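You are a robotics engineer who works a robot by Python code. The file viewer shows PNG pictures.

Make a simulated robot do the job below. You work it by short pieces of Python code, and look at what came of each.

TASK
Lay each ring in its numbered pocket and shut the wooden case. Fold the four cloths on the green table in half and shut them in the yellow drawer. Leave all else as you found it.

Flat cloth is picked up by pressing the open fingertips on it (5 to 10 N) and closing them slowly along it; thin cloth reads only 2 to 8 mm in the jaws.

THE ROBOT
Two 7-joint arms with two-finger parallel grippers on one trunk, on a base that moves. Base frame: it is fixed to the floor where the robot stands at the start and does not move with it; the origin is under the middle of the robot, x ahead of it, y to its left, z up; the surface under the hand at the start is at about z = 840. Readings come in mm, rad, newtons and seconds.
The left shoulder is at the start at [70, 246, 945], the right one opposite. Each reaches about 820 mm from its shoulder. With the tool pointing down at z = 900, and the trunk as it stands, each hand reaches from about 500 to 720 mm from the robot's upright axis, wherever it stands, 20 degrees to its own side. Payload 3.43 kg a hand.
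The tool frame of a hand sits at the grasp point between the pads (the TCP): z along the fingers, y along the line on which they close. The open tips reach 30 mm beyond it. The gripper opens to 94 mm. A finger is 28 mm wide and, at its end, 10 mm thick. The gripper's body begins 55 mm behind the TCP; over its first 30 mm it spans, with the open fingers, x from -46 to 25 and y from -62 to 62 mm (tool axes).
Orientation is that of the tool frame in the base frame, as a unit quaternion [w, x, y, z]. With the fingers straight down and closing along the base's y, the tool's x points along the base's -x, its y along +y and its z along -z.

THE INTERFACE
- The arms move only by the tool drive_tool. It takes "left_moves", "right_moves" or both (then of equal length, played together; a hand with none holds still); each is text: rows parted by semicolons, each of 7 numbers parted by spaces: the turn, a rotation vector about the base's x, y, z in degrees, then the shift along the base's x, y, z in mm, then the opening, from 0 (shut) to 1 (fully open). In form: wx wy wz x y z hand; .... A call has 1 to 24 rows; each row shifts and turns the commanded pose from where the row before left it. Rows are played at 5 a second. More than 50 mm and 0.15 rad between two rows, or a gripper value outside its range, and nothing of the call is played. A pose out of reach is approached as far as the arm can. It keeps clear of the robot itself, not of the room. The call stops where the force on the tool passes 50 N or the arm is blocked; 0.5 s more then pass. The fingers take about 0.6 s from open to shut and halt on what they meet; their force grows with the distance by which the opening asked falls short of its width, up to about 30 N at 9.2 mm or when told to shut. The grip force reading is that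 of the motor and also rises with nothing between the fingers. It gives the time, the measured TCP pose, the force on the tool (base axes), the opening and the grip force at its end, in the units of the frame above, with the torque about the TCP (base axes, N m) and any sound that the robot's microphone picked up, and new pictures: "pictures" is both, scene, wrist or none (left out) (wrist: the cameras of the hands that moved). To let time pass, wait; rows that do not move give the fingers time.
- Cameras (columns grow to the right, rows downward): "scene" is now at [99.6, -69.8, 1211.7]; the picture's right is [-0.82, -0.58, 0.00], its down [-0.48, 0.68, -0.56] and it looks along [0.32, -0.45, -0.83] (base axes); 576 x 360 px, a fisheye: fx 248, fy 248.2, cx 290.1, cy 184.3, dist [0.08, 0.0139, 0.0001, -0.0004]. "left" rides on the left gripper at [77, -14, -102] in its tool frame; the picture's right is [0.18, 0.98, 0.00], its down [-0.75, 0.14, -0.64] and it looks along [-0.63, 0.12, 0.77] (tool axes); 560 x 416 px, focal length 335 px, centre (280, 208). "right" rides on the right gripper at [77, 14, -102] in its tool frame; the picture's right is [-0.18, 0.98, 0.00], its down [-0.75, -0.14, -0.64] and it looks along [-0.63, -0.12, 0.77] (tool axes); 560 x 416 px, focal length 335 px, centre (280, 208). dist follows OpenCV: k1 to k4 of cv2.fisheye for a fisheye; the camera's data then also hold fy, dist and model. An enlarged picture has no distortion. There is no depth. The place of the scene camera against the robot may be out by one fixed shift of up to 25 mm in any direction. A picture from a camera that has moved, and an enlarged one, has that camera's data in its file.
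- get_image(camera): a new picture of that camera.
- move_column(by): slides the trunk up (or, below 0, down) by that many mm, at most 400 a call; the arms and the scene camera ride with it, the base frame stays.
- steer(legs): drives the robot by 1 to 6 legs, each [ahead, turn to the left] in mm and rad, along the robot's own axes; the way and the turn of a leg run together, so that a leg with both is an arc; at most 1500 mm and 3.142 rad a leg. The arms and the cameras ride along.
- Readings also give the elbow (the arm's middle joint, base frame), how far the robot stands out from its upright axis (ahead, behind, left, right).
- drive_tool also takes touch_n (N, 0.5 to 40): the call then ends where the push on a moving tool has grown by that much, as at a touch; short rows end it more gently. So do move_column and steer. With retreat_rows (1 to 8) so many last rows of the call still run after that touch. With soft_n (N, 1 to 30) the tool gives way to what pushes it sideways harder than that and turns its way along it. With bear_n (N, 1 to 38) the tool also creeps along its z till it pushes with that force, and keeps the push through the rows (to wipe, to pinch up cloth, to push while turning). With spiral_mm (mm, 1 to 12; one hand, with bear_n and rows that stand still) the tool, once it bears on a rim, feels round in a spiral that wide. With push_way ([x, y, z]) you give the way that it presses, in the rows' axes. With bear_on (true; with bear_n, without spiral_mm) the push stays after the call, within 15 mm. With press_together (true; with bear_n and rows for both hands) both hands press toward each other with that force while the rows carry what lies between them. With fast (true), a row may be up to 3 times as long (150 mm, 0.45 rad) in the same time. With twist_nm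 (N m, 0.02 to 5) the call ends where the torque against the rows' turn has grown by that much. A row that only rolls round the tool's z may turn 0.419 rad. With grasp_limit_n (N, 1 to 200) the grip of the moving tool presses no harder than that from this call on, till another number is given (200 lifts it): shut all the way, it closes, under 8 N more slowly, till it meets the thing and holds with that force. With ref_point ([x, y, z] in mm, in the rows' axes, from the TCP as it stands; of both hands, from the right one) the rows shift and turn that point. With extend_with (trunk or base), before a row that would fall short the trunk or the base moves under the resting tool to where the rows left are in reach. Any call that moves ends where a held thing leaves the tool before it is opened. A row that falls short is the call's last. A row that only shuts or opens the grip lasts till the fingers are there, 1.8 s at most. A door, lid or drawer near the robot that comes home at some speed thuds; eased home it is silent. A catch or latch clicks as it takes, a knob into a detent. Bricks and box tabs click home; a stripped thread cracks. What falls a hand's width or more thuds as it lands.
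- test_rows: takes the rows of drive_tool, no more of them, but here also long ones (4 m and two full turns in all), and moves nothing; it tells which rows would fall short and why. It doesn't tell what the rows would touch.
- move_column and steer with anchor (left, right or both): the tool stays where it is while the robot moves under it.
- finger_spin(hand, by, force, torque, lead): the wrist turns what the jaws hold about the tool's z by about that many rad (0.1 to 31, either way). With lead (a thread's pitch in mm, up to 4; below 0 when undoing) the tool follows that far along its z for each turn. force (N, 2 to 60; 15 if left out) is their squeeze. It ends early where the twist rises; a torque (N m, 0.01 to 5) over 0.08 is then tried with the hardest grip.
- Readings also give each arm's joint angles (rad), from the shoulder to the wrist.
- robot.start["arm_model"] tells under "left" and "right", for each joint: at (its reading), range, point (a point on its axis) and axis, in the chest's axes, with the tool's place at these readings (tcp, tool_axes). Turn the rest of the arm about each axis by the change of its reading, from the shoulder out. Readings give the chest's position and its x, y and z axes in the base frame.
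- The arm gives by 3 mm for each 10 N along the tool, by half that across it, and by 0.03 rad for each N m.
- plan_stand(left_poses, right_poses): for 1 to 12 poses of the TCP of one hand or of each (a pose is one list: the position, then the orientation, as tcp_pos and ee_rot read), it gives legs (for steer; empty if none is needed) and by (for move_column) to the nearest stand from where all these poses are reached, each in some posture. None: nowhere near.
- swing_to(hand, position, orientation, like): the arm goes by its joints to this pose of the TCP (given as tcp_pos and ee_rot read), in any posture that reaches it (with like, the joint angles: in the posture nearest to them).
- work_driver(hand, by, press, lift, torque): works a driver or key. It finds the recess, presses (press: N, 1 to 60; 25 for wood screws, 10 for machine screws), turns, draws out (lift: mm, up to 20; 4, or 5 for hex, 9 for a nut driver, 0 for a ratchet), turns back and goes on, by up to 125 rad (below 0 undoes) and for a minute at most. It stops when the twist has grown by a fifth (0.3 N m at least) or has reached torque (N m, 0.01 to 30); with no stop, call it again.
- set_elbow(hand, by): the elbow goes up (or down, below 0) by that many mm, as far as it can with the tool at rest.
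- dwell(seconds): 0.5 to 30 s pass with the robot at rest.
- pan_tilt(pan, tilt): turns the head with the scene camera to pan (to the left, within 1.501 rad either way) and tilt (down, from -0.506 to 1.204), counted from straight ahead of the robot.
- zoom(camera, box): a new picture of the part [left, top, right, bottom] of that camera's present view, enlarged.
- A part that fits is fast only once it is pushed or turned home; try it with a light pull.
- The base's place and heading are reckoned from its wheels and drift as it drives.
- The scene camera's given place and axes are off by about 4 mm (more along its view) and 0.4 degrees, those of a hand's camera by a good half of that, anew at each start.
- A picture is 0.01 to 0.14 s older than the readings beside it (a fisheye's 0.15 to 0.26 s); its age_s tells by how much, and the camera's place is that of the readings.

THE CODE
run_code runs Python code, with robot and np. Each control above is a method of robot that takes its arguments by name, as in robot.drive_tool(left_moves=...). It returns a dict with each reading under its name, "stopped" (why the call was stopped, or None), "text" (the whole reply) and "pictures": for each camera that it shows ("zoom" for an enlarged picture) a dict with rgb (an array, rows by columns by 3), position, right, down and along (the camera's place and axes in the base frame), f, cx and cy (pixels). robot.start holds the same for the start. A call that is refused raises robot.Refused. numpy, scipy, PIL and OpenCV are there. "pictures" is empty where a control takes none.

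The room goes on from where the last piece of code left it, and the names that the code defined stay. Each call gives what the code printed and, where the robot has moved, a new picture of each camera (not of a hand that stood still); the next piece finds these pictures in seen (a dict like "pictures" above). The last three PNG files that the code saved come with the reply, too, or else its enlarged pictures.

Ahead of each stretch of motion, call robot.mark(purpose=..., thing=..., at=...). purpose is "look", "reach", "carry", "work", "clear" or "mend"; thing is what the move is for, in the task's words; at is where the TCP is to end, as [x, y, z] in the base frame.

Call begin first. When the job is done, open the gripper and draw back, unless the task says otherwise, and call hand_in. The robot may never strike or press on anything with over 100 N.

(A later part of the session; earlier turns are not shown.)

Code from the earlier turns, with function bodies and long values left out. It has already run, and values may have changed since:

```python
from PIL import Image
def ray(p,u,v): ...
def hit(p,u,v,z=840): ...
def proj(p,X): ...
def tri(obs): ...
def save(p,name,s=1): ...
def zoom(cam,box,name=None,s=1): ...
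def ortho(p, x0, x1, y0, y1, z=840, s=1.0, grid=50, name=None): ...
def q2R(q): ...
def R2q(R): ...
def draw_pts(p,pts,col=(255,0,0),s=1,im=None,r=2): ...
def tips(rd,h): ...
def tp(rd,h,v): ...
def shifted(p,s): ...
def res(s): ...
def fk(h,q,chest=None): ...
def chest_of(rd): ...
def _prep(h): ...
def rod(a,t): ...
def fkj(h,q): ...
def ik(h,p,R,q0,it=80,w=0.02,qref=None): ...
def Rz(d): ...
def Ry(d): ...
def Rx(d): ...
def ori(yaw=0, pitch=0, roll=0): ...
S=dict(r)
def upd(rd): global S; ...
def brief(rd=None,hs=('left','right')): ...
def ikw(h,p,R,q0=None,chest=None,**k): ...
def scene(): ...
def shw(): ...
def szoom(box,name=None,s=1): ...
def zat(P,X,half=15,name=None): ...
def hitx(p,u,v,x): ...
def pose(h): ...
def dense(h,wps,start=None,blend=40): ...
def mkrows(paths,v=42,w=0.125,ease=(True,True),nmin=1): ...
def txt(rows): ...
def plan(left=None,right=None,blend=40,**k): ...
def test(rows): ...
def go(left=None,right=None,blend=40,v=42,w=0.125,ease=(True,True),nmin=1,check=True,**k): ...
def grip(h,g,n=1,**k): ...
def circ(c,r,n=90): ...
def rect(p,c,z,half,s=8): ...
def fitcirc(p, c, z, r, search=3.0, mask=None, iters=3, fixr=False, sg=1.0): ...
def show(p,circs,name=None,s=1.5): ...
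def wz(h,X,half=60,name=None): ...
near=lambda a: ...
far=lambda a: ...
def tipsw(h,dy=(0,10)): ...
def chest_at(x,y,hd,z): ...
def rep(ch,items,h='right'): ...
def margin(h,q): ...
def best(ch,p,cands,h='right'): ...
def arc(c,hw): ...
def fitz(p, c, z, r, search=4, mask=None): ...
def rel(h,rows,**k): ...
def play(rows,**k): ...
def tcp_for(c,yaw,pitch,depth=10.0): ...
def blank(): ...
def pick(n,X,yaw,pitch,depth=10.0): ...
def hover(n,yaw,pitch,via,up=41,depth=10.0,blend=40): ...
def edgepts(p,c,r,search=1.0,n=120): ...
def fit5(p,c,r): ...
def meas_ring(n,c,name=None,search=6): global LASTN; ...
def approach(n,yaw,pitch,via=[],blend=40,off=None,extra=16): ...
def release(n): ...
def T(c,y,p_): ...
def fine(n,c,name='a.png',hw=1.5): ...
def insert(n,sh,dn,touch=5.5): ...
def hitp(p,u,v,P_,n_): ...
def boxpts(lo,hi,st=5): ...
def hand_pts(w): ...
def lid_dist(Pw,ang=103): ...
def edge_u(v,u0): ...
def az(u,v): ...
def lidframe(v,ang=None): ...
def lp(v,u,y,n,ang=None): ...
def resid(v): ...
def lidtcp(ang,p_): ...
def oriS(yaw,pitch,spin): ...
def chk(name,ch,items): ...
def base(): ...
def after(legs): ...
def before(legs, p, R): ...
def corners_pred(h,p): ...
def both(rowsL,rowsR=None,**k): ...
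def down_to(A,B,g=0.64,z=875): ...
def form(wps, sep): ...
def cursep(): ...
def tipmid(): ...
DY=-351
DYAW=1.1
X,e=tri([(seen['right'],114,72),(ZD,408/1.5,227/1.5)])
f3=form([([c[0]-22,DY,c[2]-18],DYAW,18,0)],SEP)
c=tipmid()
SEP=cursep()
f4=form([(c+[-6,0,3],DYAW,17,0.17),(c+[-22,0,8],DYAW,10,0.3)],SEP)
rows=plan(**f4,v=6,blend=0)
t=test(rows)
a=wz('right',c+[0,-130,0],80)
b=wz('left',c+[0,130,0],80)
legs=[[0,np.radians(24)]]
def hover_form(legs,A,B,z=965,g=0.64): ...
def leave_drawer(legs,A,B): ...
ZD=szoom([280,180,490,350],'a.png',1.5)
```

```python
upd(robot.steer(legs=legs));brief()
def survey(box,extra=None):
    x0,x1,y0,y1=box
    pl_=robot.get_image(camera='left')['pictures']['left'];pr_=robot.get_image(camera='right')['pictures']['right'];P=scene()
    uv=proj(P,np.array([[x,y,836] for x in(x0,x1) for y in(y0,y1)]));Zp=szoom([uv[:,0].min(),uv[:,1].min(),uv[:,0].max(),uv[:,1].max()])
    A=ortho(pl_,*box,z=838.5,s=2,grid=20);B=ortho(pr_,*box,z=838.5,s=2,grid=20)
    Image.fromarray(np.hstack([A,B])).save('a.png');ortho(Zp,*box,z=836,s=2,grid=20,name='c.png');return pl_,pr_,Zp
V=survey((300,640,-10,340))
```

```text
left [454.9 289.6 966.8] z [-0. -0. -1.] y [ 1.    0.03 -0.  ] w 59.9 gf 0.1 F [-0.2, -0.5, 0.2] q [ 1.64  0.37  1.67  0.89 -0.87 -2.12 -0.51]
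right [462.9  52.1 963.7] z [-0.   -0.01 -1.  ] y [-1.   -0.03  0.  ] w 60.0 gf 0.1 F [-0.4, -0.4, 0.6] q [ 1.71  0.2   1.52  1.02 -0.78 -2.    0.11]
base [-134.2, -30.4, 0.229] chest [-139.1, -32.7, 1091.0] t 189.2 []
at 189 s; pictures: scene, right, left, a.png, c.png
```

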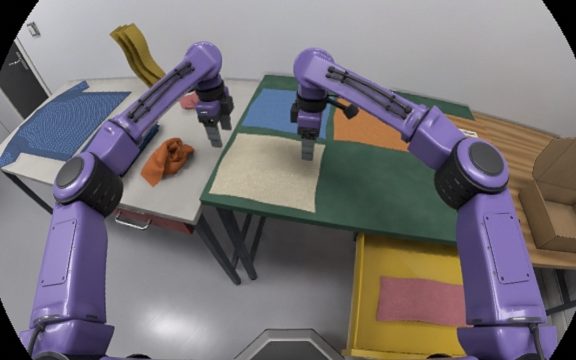

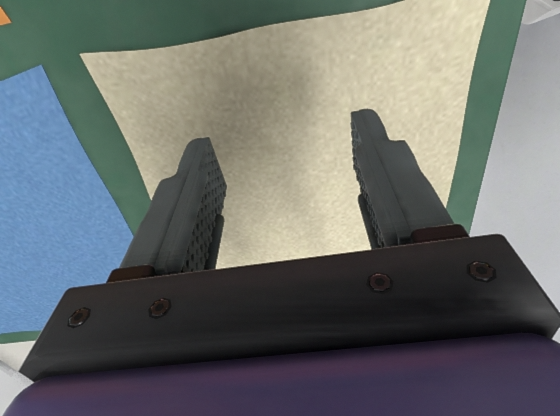

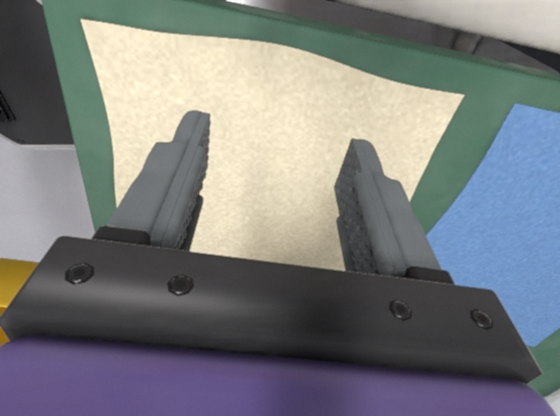

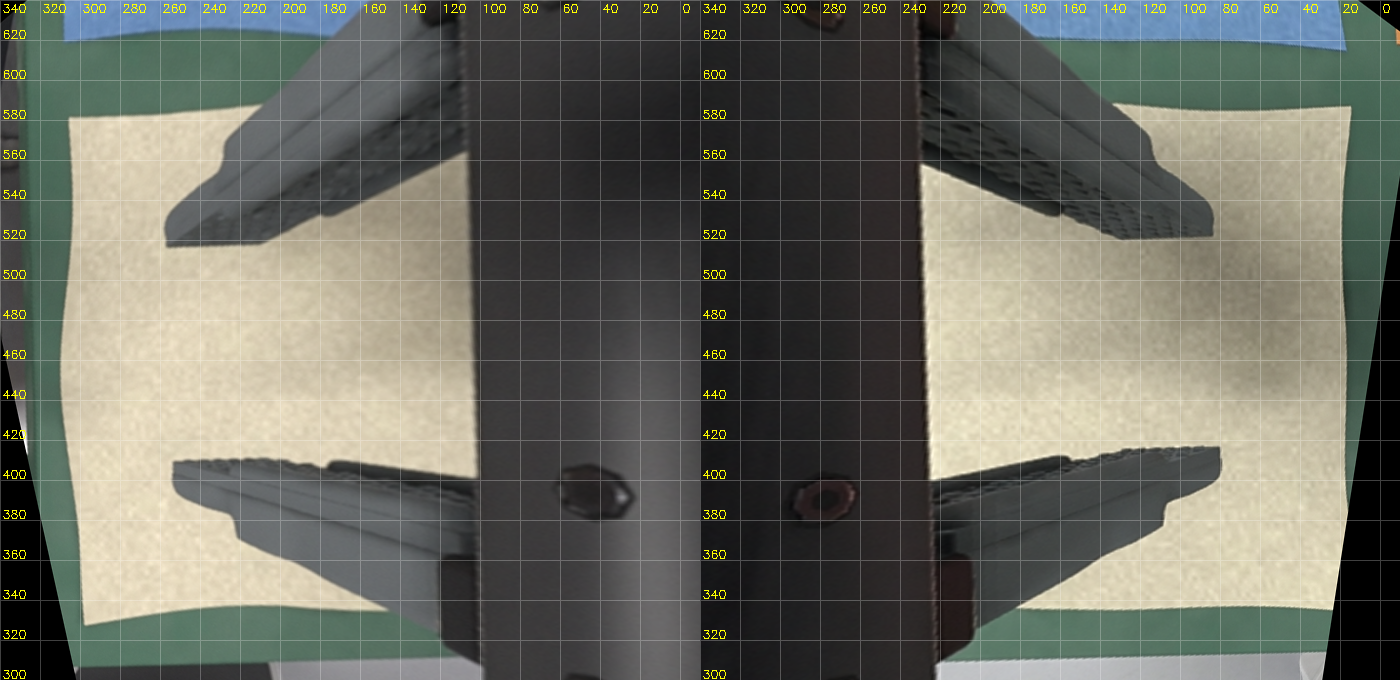

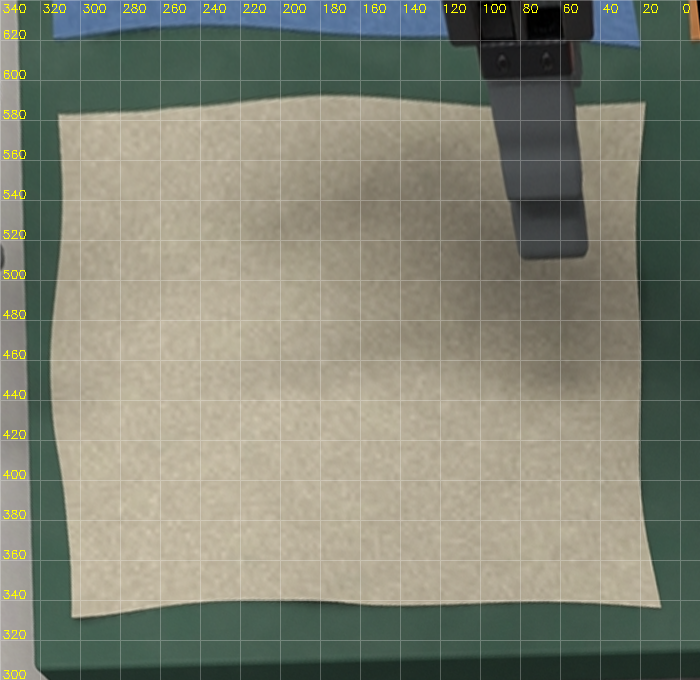

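```python
def pinch_lift(name,A,B):
    robot.mark(purpose='reach',thing=name,at=[B[0],B[1],872])
    down_to(A,B,z=874.5)
    robot.mark(purpose='work',thing=name,at=[B[0],B[1],1003])
    both([[0,0,0,g] for g in [0.64]*5+list(np.linspace(0.64,0,13)[1:])+[0,0]],bear_n=7);brief()
    assert all(0.8<S[h+'_grip_width']<9 for h in('left','right'))
    pl,_=pose('left');pr,_=pose('right')
    go(left=[(pl+[0,0,135],None,0)],right=[(pr+[0,0,135],None,0)],v=22);brief()
    P=scene();return zat(P,tipmid()-[0,0,50],80,'a.png')
Zh=pinch_lift('beige cloth',[457.5,280],[463,45])
```

```text
left [458.4 280.4 872. ] z [ 0. -0. -1.] y [1.   0.02 0.  ] w 59.9 gf 0.0 F [-0.2, -0.2, -0.3] q [ 1.47  0.36  1.67  0.91 -1.07 -1.9  -0.62]
right [462.3  45.4 875.5] z [ 0.  0. -1.] y [-1.   -0.03 -0.  ] w 60.0 gf 0.2 F [0.5, -0.7, -0.6] q [ 1.57  0.24  1.49  1.09 -0.97 -1.8   0.04]
base [-134.1, -30.4, 0.229] chest [-138.5, -33.3, 1091.5] t 190.7 []
left [456.2 277.4 872.1] z [ 0.  0. -1.] y [1.   0.02 0.  ] w 1.8 gf 30.1 F [-0.8, -0.3, 7.0] q [ 1.47  0.35  1.66  0.9  -1.07 -1.89 -0.62]
right [458.9  44.6 872.4] z [ 0.01  0.   -1.  ] y [-1.   -0.03 -0.01] w 2.5 gf 30.0 F [0.4, -1.4, 6.8] q [ 1.57  0.24  1.48  1.08 -0.98 -1.79  0.02]
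base [-134.2, -30.4, 0.229] chest [-141.0, -34.7, 1093.8] t 197.1 []
left [ 458.2  278.8 1002.3] z [-0. -0. -1.] y [ 1.    0.02 -0.  ] w 1.9 gf 29.6 F [0.6, -0.5, 0.2] q [ 1.7   0.32  1.67  0.84 -0.8  -2.19 -0.48]
right [ 463.4   44.7 1000.4] z [ 0.  0. -1.] y [-1.   -0.03 -0.  ] w 2.5 gf 29.8 F [-0.4, 0.9, -2.1] q [ 1.78  0.22  1.52  1.02 -0.7  -2.06  0.13]
base [-134.2, -30.4, 0.229] chest [-137.7, -31.8, 1092.6] t 199.3 []
at 201 s; pictures: scene, right, left, a.png
```

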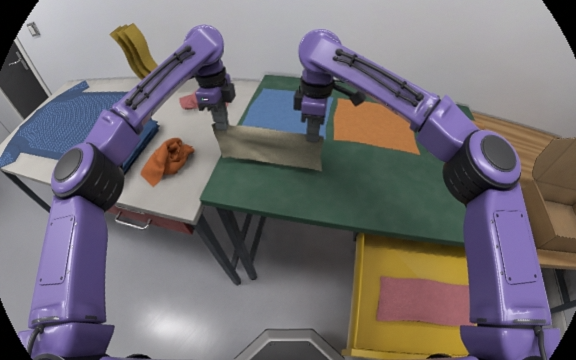

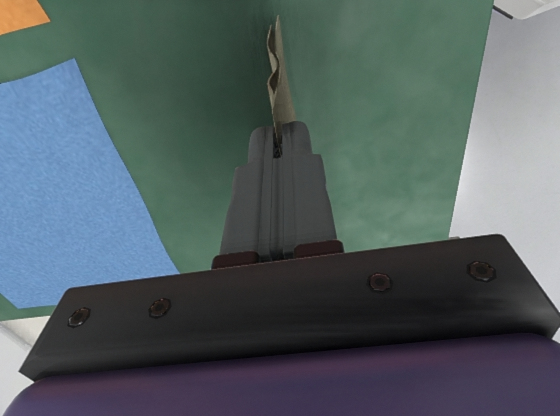

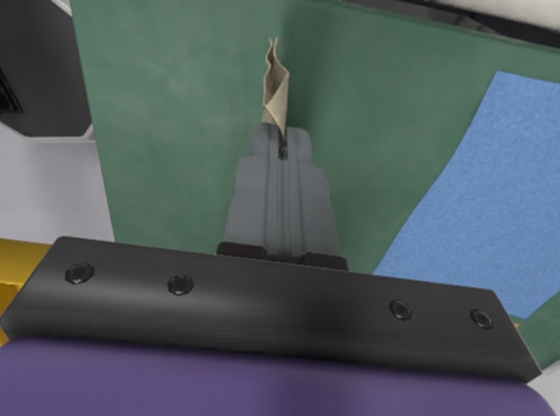

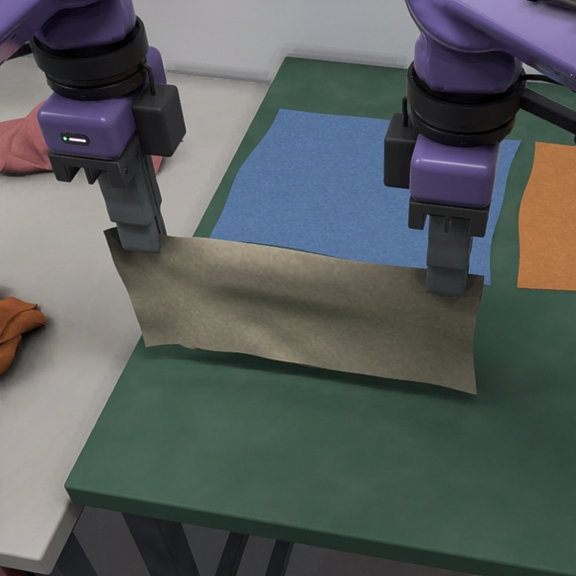

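```python
robot.mark(purpose='carry',thing='beige cloth',at=[155,-468,745])
upd(robot.steer(legs=[[0,np.radians(-24)-S['robot x, y, heading'][2]]]));brief()
def drawer_view():
    P=scene();uv=proj(P,np.array([[x,y,z] for x in(-30,340) for y in(-590,-110) for z in(710,810)]))
    Z=szoom([max(uv[:,0].min(),0),uv[:,1].min(),uv[:,0].max(),min(uv[:,1].max(),360)])
    ortho(Z,-40,380,-620,-80,z=804,s=2,grid=20,name='b.png');ortho(Z,60,340,-540,-160,z=709,s=2.5,grid=20,name='c.png');return Z
ZD=drawer_view()
```

```text
left [ 521.9 -159.2 1001.3] z [ 0. -0. -1.] y [ 0.79 -0.61  0.  ] w 1.9 gf 30.3 F [-0.8, -0.4, -0.6] q [ 1.7   0.33  1.67  0.85 -0.8  -2.18 -0.49]
right [ 378.9 -348.5 1000.2] z [ 0. -0. -1.] y [-0.8   0.61 -0.  ] w 2.5 gf 30.0 F [-0.1, 0.6, 0.3] q [ 1.78  0.21  1.52  1.02 -0.7  -2.06  0.14]
base [-140.7, -29.7, -0.45] chest [-137.9, -32.3, 1092.6] t 203.1 []
at 204 s; pictures: scene, right, left, b.png, c.png
```

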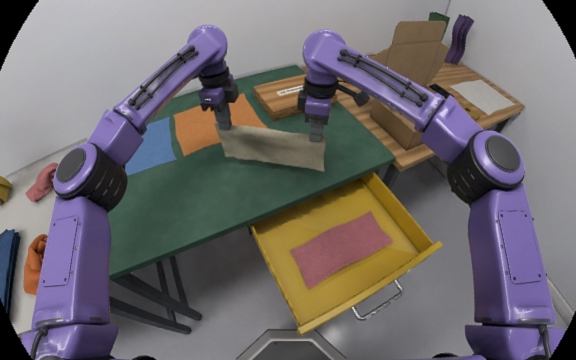

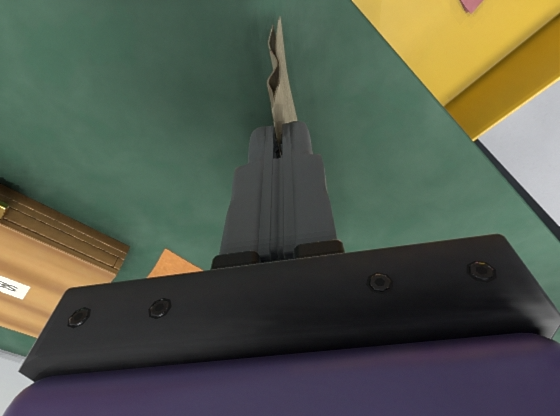

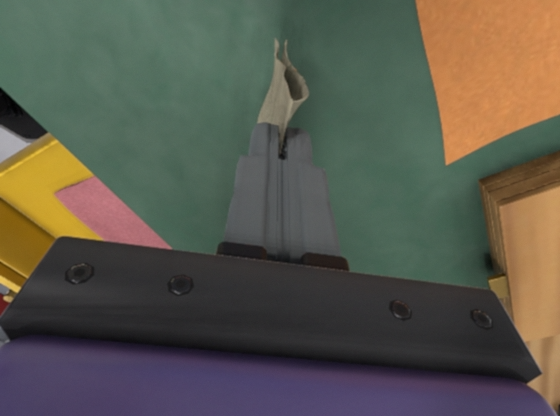

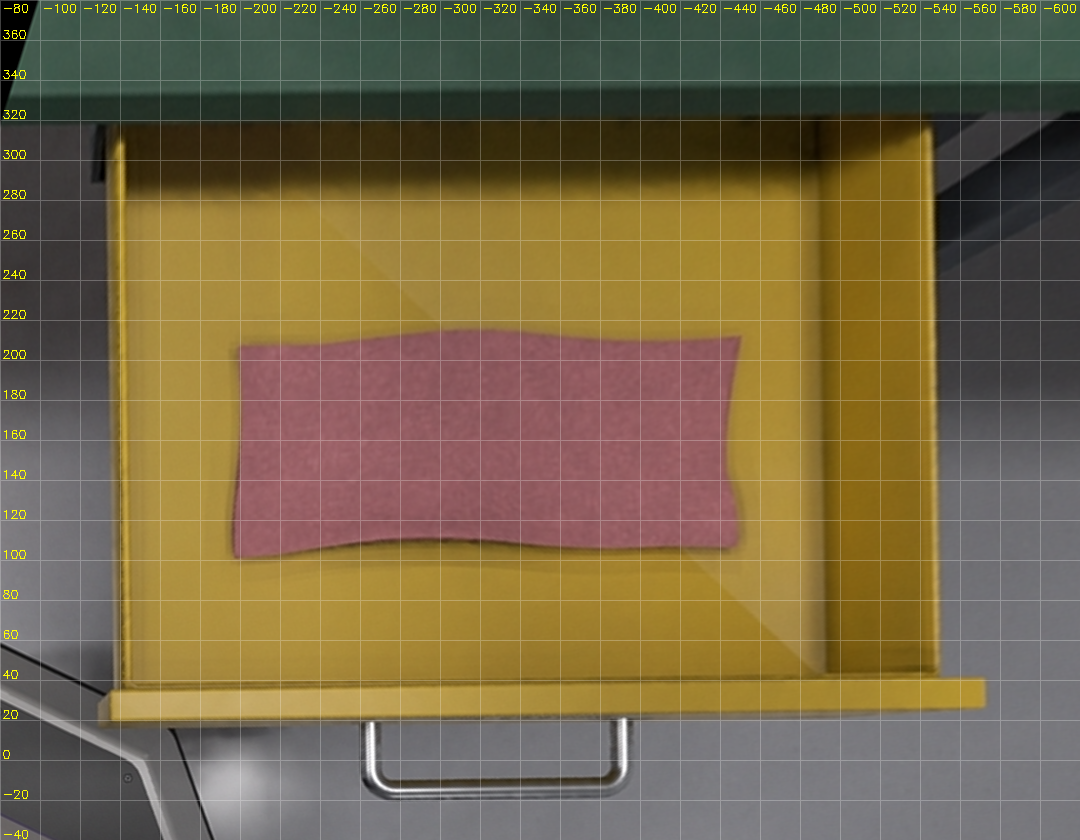

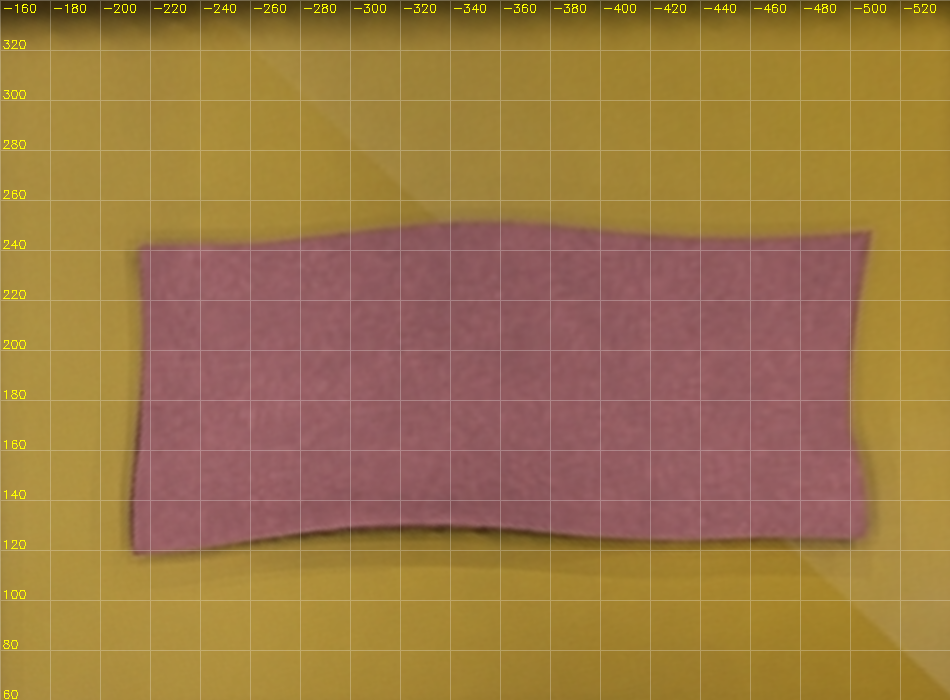

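```python
def curyaw():
    d=pose('left')[0]-pose('right')[0];return np.degrees(np.arctan2(-d[0],d[1]))
def lay(name,x0,dy,zf,yaw=1.1):
    # x0: x of the fingertips at the end; zf: their height there
    sep=cursep()-1.0;c=tipmid();y0=curyaw();top=np.array([x0+138,dy,975.])
    w=[(c+(top-c)*f,y0+(yaw-y0)*f,0,0) for f in(0.25,0.5,0.75,1)]+[([x0+128,dy,zf+122],yaw,0,0)]
    rows=plan(**form(w,sep),blend=35,v=30,ease=(True,False));t=test(rows);print(len(rows['left']),t);assert 'short' not in t
    robot.mark(purpose='carry',thing=name,at=[x0-8,dy-sep/2,zf+29])
    play(rows)
    rows=plan(**form([([x0+112,dy,zf+98],yaw,3,0),([x0,dy,zf],yaw,17,0)],sep),blend=15,v=14);t=test(rows);assert 'short' not in t
    play(rows);brief();print(tipmid())
    a=wz('right',tipmid()+[40,-130,0],150);b=wz('left',tipmid()+[40,130,0],150);Image.fromarray(np.hstack([a['rgb'],b['rgb']])).save('a.png')
lay('beige cloth',156,-354,719)
```

```text
13 every row is in reach
left [ 147.2 -237.3  747.7] z [ 0.29  0.01 -0.96] y [0.96 0.02 0.29] w 1.9 gf 29.8 F [-0.3, 0.4, -0.6] q [ 1.58 -0.04  1.1   1.81 -1.42 -1.58  1.31]
right [ 151.6 -471.2  748.8] z [ 0.29  0.01 -0.96] y [-0.96 -0.02 -0.29] w 2.5 gf 29.9 F [0.5, -0.1, 0.1] q [ 1.03  1.26  1.67  2.07 -1.72 -1.19 -0.81]
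base [-140.7, -29.7, -0.448] chest [-138.3, -32.3, 1091.6] t 211.5 []
[ 158.08 -353.99  719.54]
at 211 s; pictures: scene, right, left, a.png
```

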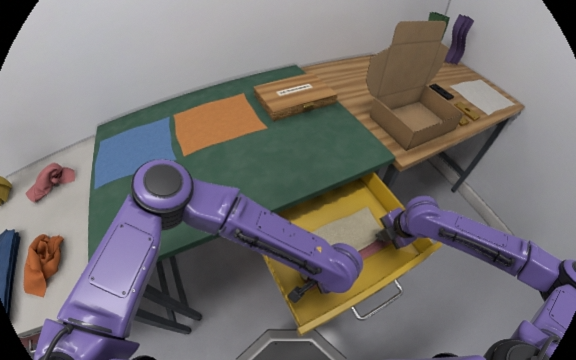

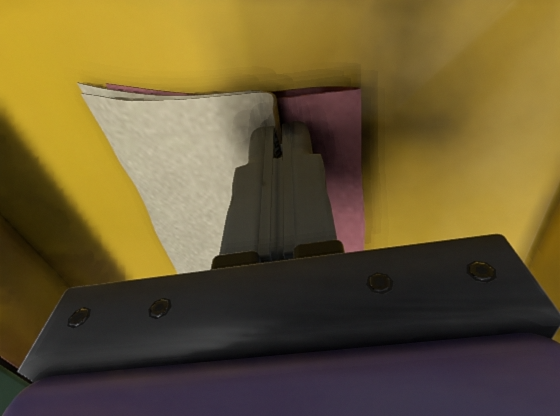

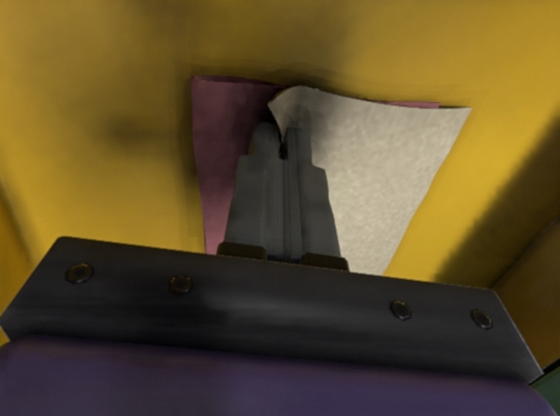

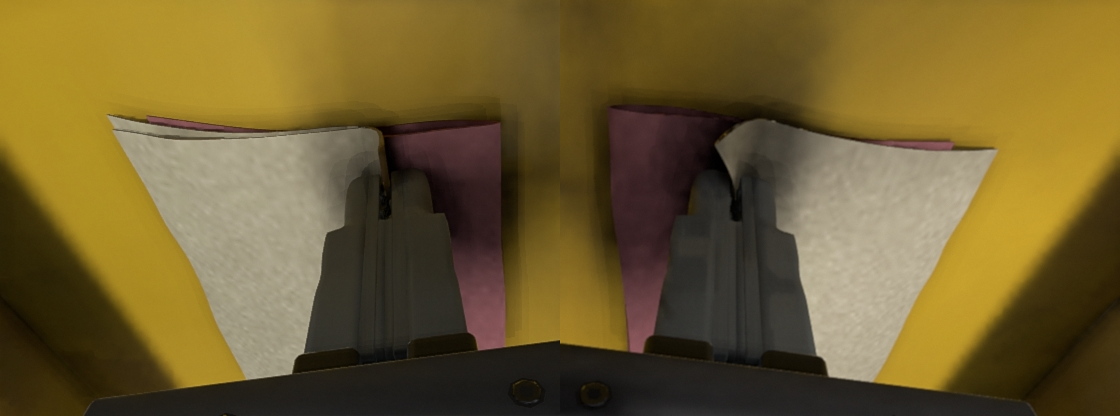

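```python
def letgo(name):
    robot.mark(purpose='clear',thing=name,at=(pose('right')[0]+[0,0,150]).tolist())
    c=tipmid()
    rows=plan(**form([(c+[-6,0,2],DYAW,16,0.17),(c+[-21,0,7],DYAW,8,0.3)],cursep()),v=6,blend=0);t=test(rows);assert 'short' not in t
    play(rows)
letgo('beige cloth')
h0=base()[1]
legs=[[0,np.radians(21-h0)],[282,np.radians(-28)]];print(after(legs))
robot.mark(purpose='reach',thing='orange cloth',at=[749,-272,872])
leave_drawer(legs,[745,-36],[749,-272]);brief()
ZD=drawer_view()
```

```text
(array([136.42,   4.33,   0.  ]), np.float64(-7.0))
12 every row is in reach
left [ 423.2 -263.2  967.2] z [-0.01 -0.   -1.  ] y [ 0.95 -0.31 -0.01] w 60.0 gf 0.0 F [-0.2, -0.5, 0.1] q [ 1.69  0.15  1.57  0.97 -0.8  -2.03  0.07]
right [ 351.4 -486.5  964.2] z [-0.  0. -1.] y [-0.95  0.3   0.  ] w 60.0 gf 0.0 F [0.3, -1.1, -0.2] q [ 1.62  0.46  1.69  1.01 -0.88 -2.13 -0.42]
base [-140.7, -29.7, -0.448] chest [-139.2, -34.1, 1091.5] t 216.5 []
at 216 s; pictures: scene, right, left, b.png, c.png
```

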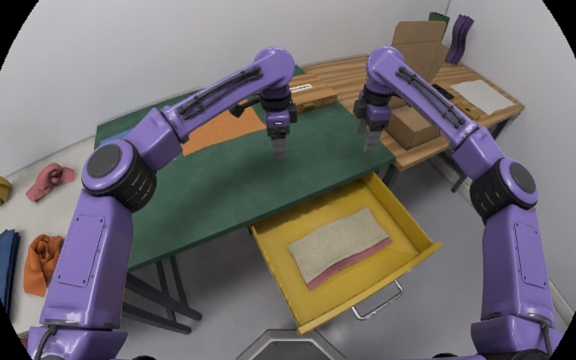

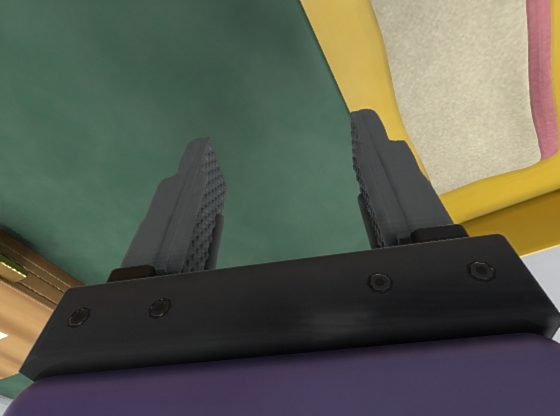

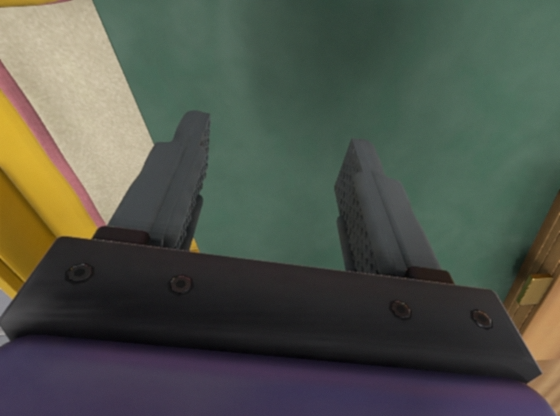

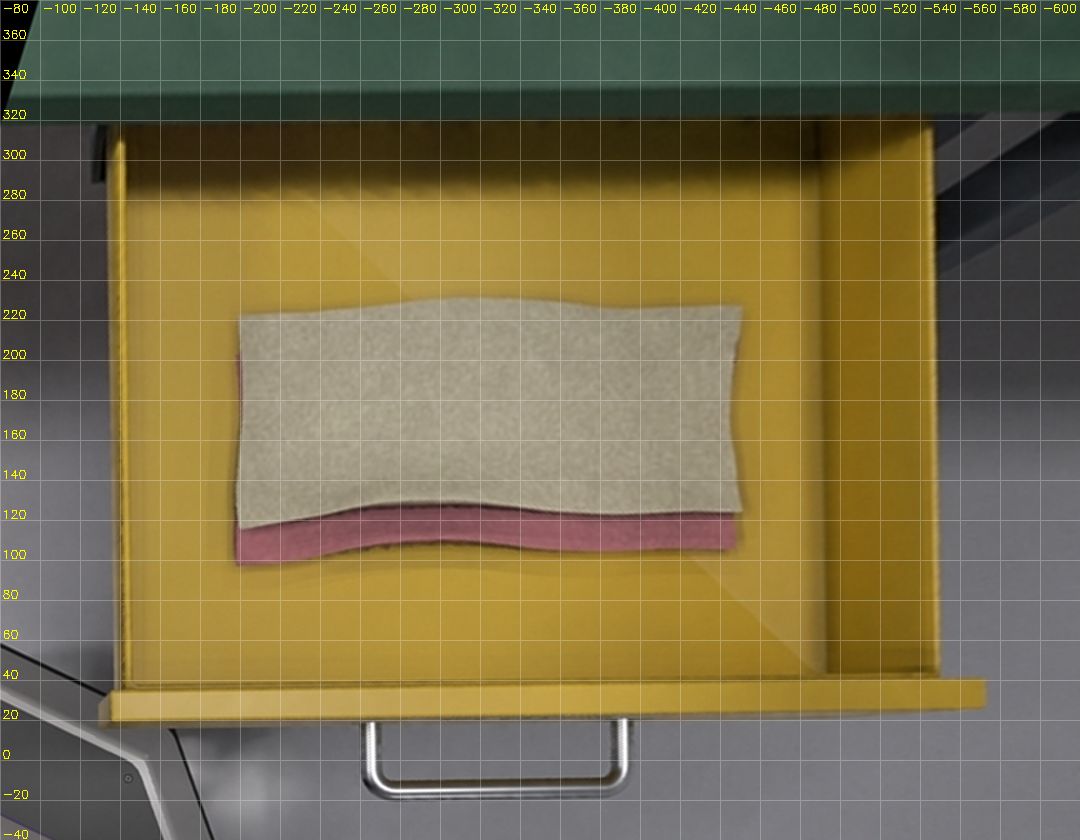

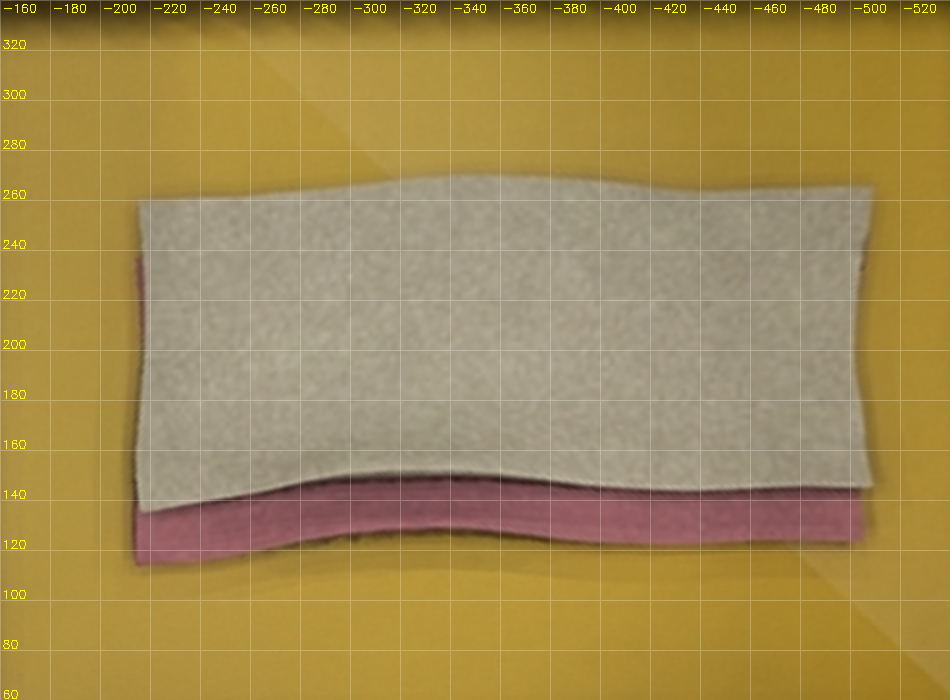

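```python
upd(robot.steer(legs=legs));brief()
V=survey((580,920,-330,20))
```

```text
left [740.6 -24.6 964.6] z [-0.01 -0.   -1.  ] y [ 1.    0.03 -0.01] w 60.0 gf 0.0 F [-0.3, -0.1, -0.5] q [ 1.7   0.15  1.56  0.97 -0.8  -2.02  0.07]
right [ 748.4 -258.6  963.4] z [-0.  0. -1.] y [-1.   -0.03  0.  ] w 60.0 gf 0.2 F [1.2, 0.6, -0.1] q [ 1.62  0.46  1.69  1.02 -0.87 -2.12 -0.42]
base [135.2, 4.8, -0.106] chest [135.1, 4.3, 1092.2] t 220.9 []
at 221 s; pictures: scene, right, left, a.png, c.png
```

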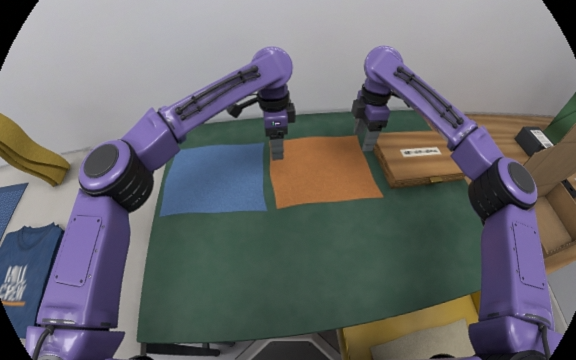

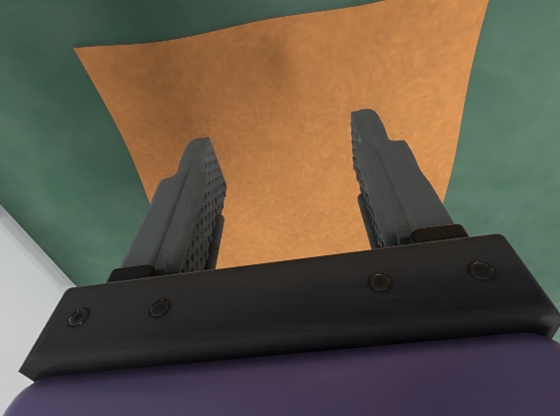

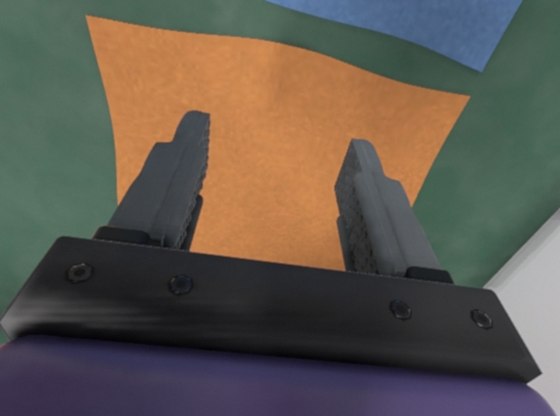

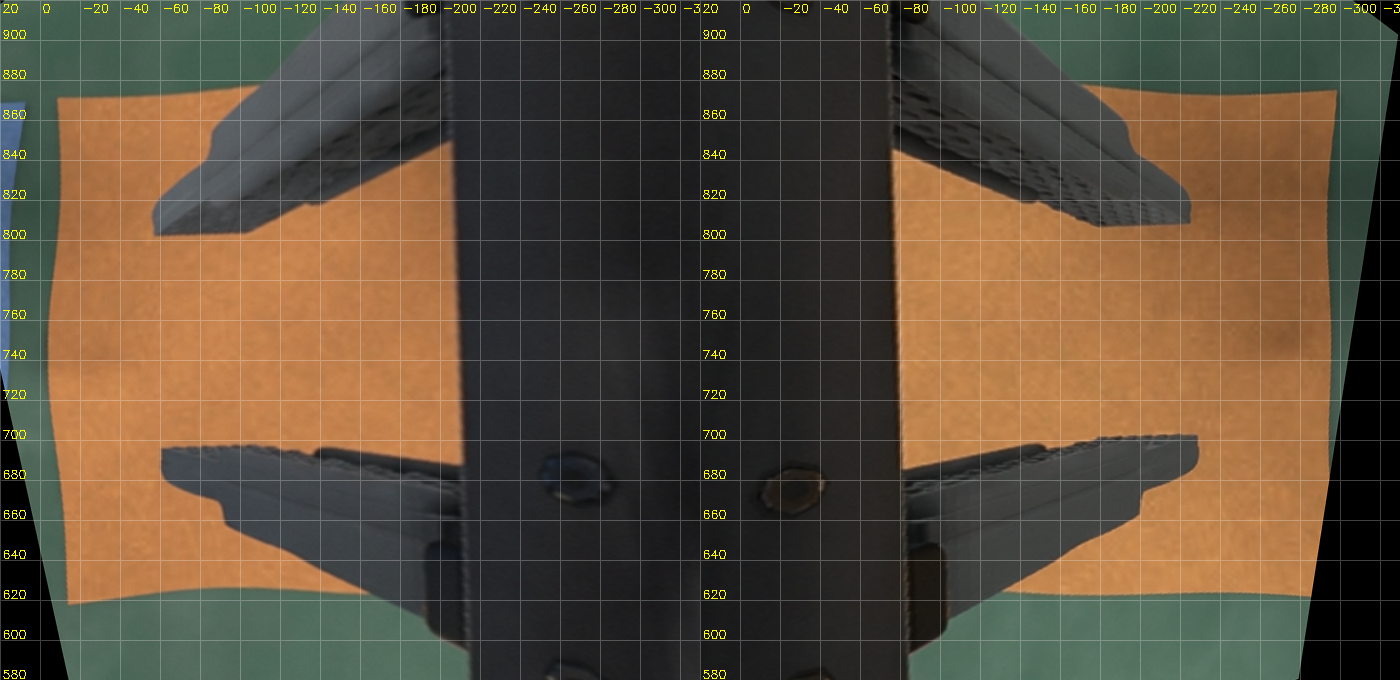

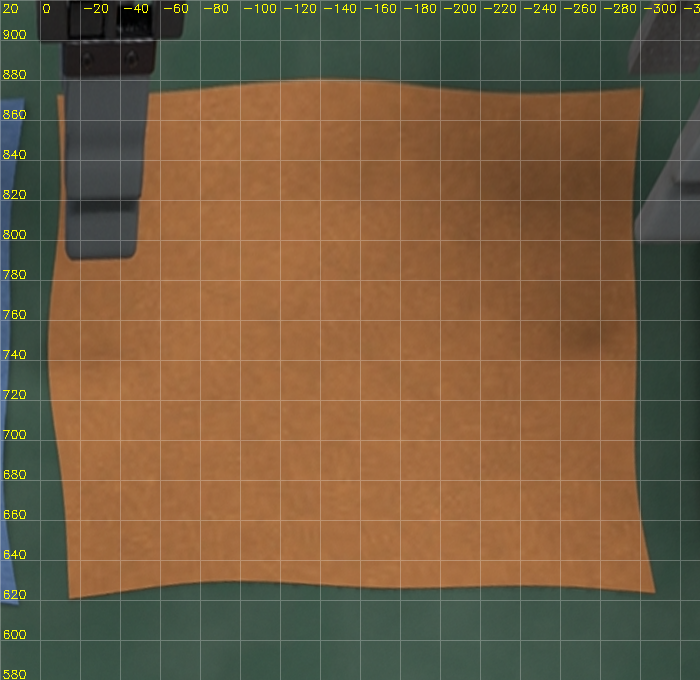

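```python
Zh=pinch_lift('orange cloth',[747.5,-34],[750,-268])
```

```text
left [746.5 -33.  875.2] z [-0. -0. -1.] y [ 1.    0.01 -0.  ] w 60.0 gf 0.0 F [-0.5, -0.6, -0.5] q [ 1.54  0.11  1.53  0.92 -0.99 -1.84 -0.07]
right [ 749.8 -269.2  874.3] z [-0.  0. -1.] y [-1.   -0.01  0.  ] w 60.0 gf 0.0 F [0.5, 0.1, -0.2] q [ 1.47  0.48  1.68  1.02 -1.06 -1.92 -0.53]
base [135.1, 4.8, -0.107] chest [134.1, 6.2, 1092.5] t 222.5 []
left [744.7 -32.5 870.5] z [ 0.  0. -1.] y [1.   0.01 0.  ] w 5.7 gf 3.2 F [-3.6, -0.6, 6.9] q [ 1.54  0.1   1.52  0.91 -0.99 -1.82 -0.07]
right [ 747.8 -267.6  871.8] z [ 0.01 -0.01 -1.  ] y [-1.   -0.01 -0.01] w 1.7 gf 30.3 F [-0.7, -1.5, 7.1] q [ 1.47  0.48  1.65  1.03 -1.07 -1.89 -0.54]
base [135.1, 4.9, -0.107] chest [132.6, 5.1, 1091.1] t 233.5 []
left [ 747.4  -34.9 1002.9] z [ 0.  0. -1.] y [1.   0.01 0.  ] w 2.2 gf 30.2 F [-0.6, -0.4, 0.2] q [ 1.77  0.07  1.54  0.83 -0.7  -2.09  0.03]
right [ 751.8 -268.3 1001.1] z [ 0.   -0.01 -1.  ] y [-1.   -0.01 -0.  ] w 1.7 gf 30.3 F [-1.1, -0.6, 0.6] q [ 1.71  0.44  1.64  0.95 -0.78 -2.17 -0.41]
base [135.1, 4.9, -0.107] chest [134.1, 6.5, 1090.5] t 235.7 []
at 237 s; pictures: scene, right, left, a.png
```

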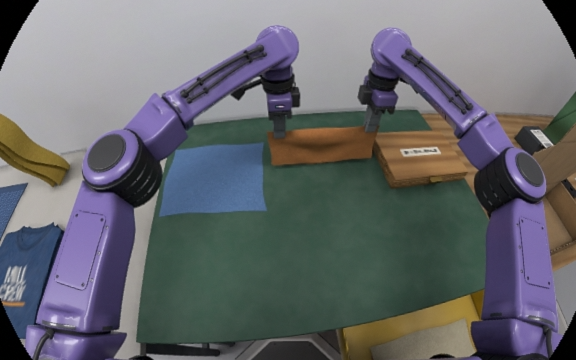

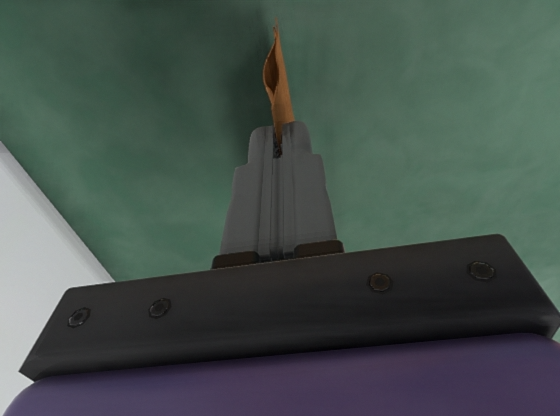

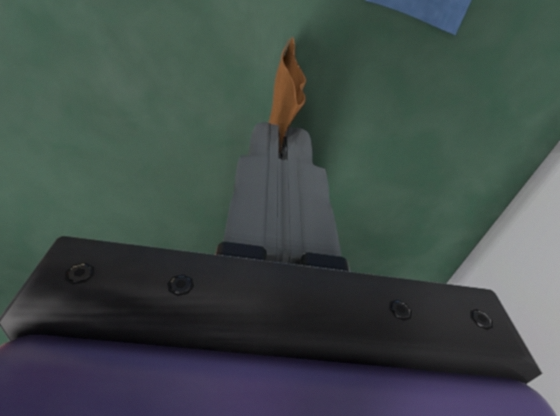

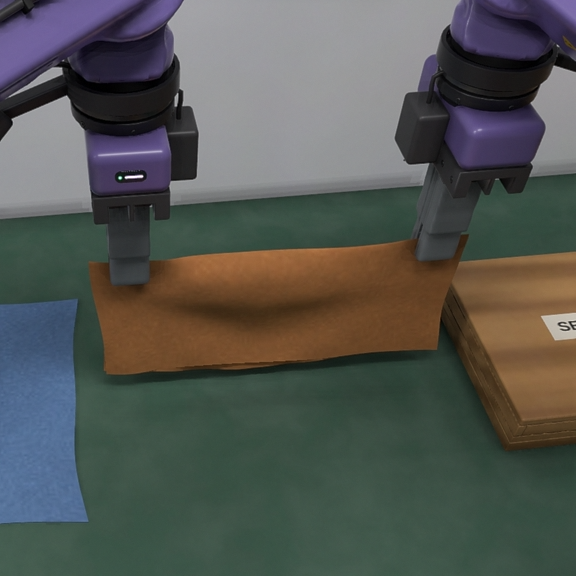

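```python
robot.mark(purpose='carry',thing='orange cloth',at=[150,-470,752])
upd(robot.steer(legs=[[-278,0],[0,np.radians(-22)]]));brief()
ZD=drawer_view()
```

```text
left [ 407.8 -240.6 1003.2] z [ 0.  0. -1.] y [ 0.92 -0.38  0.  ] w 2.2 gf 29.2 F [-0.6, 0.1, -1.1] q [ 1.77  0.07  1.54  0.83 -0.7  -2.09  0.02]
right [ 319.3 -457.5 1002.3] z [-0. -0. -1.] y [-0.93  0.38  0.  ] w 1.7 gf 29.6 F [0.3, -0.2, 0.0] q [ 1.72  0.44  1.63  0.95 -0.78 -2.17 -0.41]
base [-145.9, 32.9, -0.503] chest [-142.3, 34.5, 1091.2] t 240.6 []
at 242 s; pictures: scene, right, left, b.png, c.png
```

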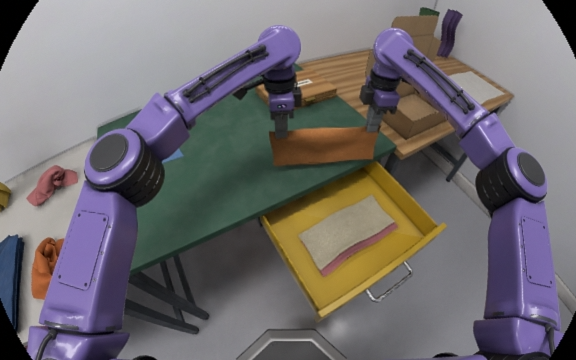

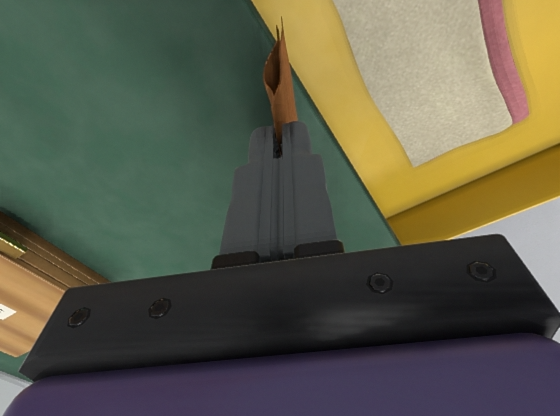

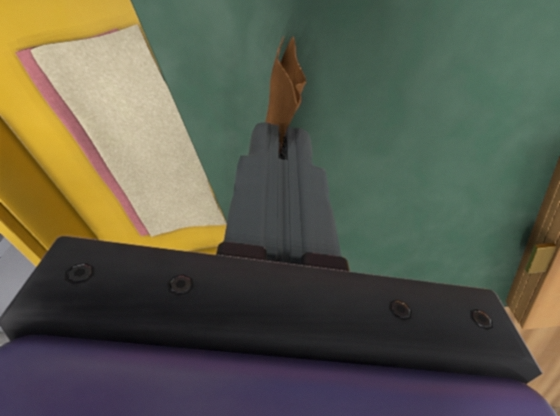

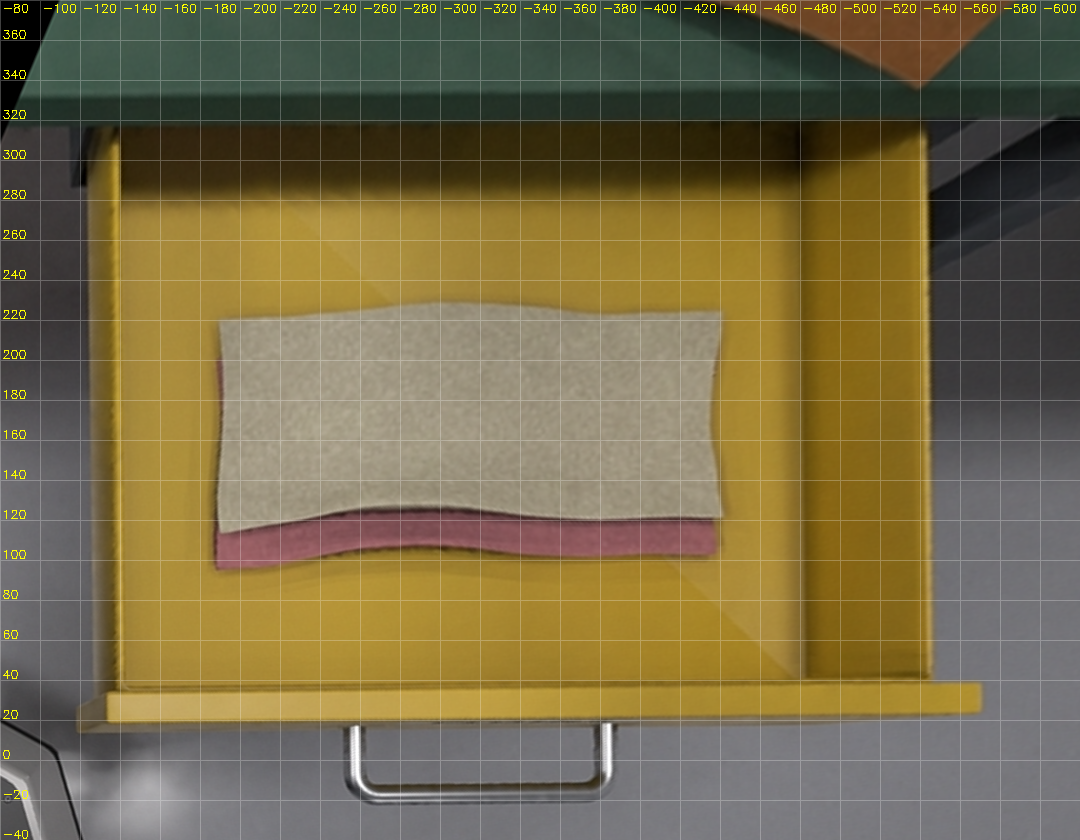

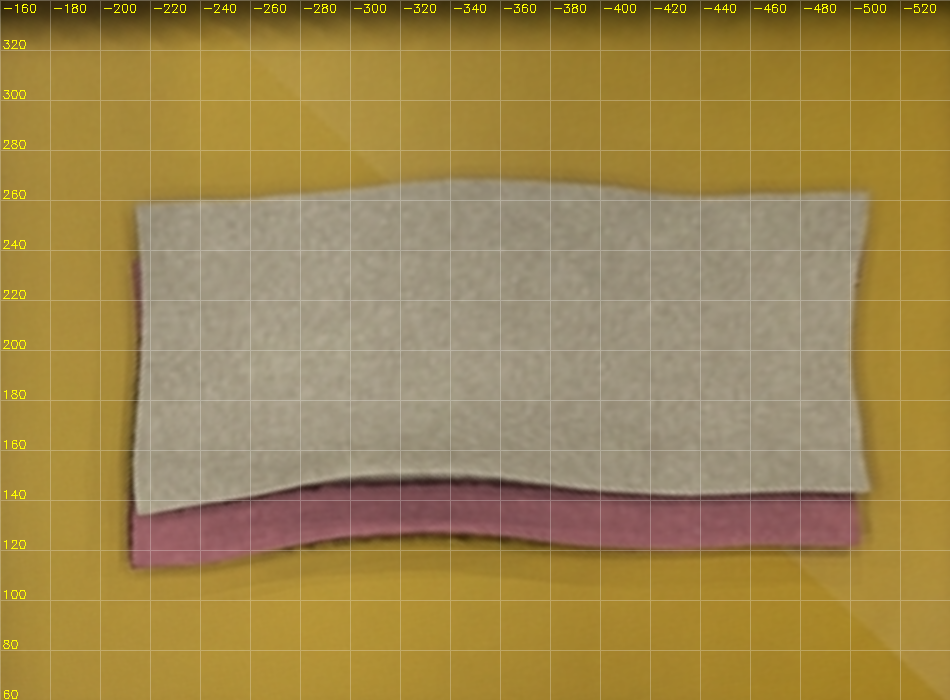

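```python
DYAW=0.9
lay('orange cloth',159,-353,724,yaw=0.9)
```

```text
9 every row is in reach
left [ 148.3 -237.6  754. ] z [ 0.3   0.01 -0.96] y [0.96 0.02 0.3 ] w 2.2 gf 29.6 F [-0.4, 0.2, 0.8] q [ 1.63 -0.17  1.08  1.58 -1.31 -1.51  1.2 ]
right [ 152.2 -472.3  750.4] z [ 0.29  0.   -0.96] y [-0.96 -0.01 -0.29] w 1.7 gf 30.1 F [-0.1, -0.4, -0.5] q [ 1.05  1.21  1.72  1.86 -1.58 -1.18 -1.07]
base [-145.9, 32.9, -0.503] chest [-142.4, 34.8, 1090.7] t 248.4 []
[ 159.1  -354.8   723.54]
at 248 s; pictures: scene, right, left, a.png
```

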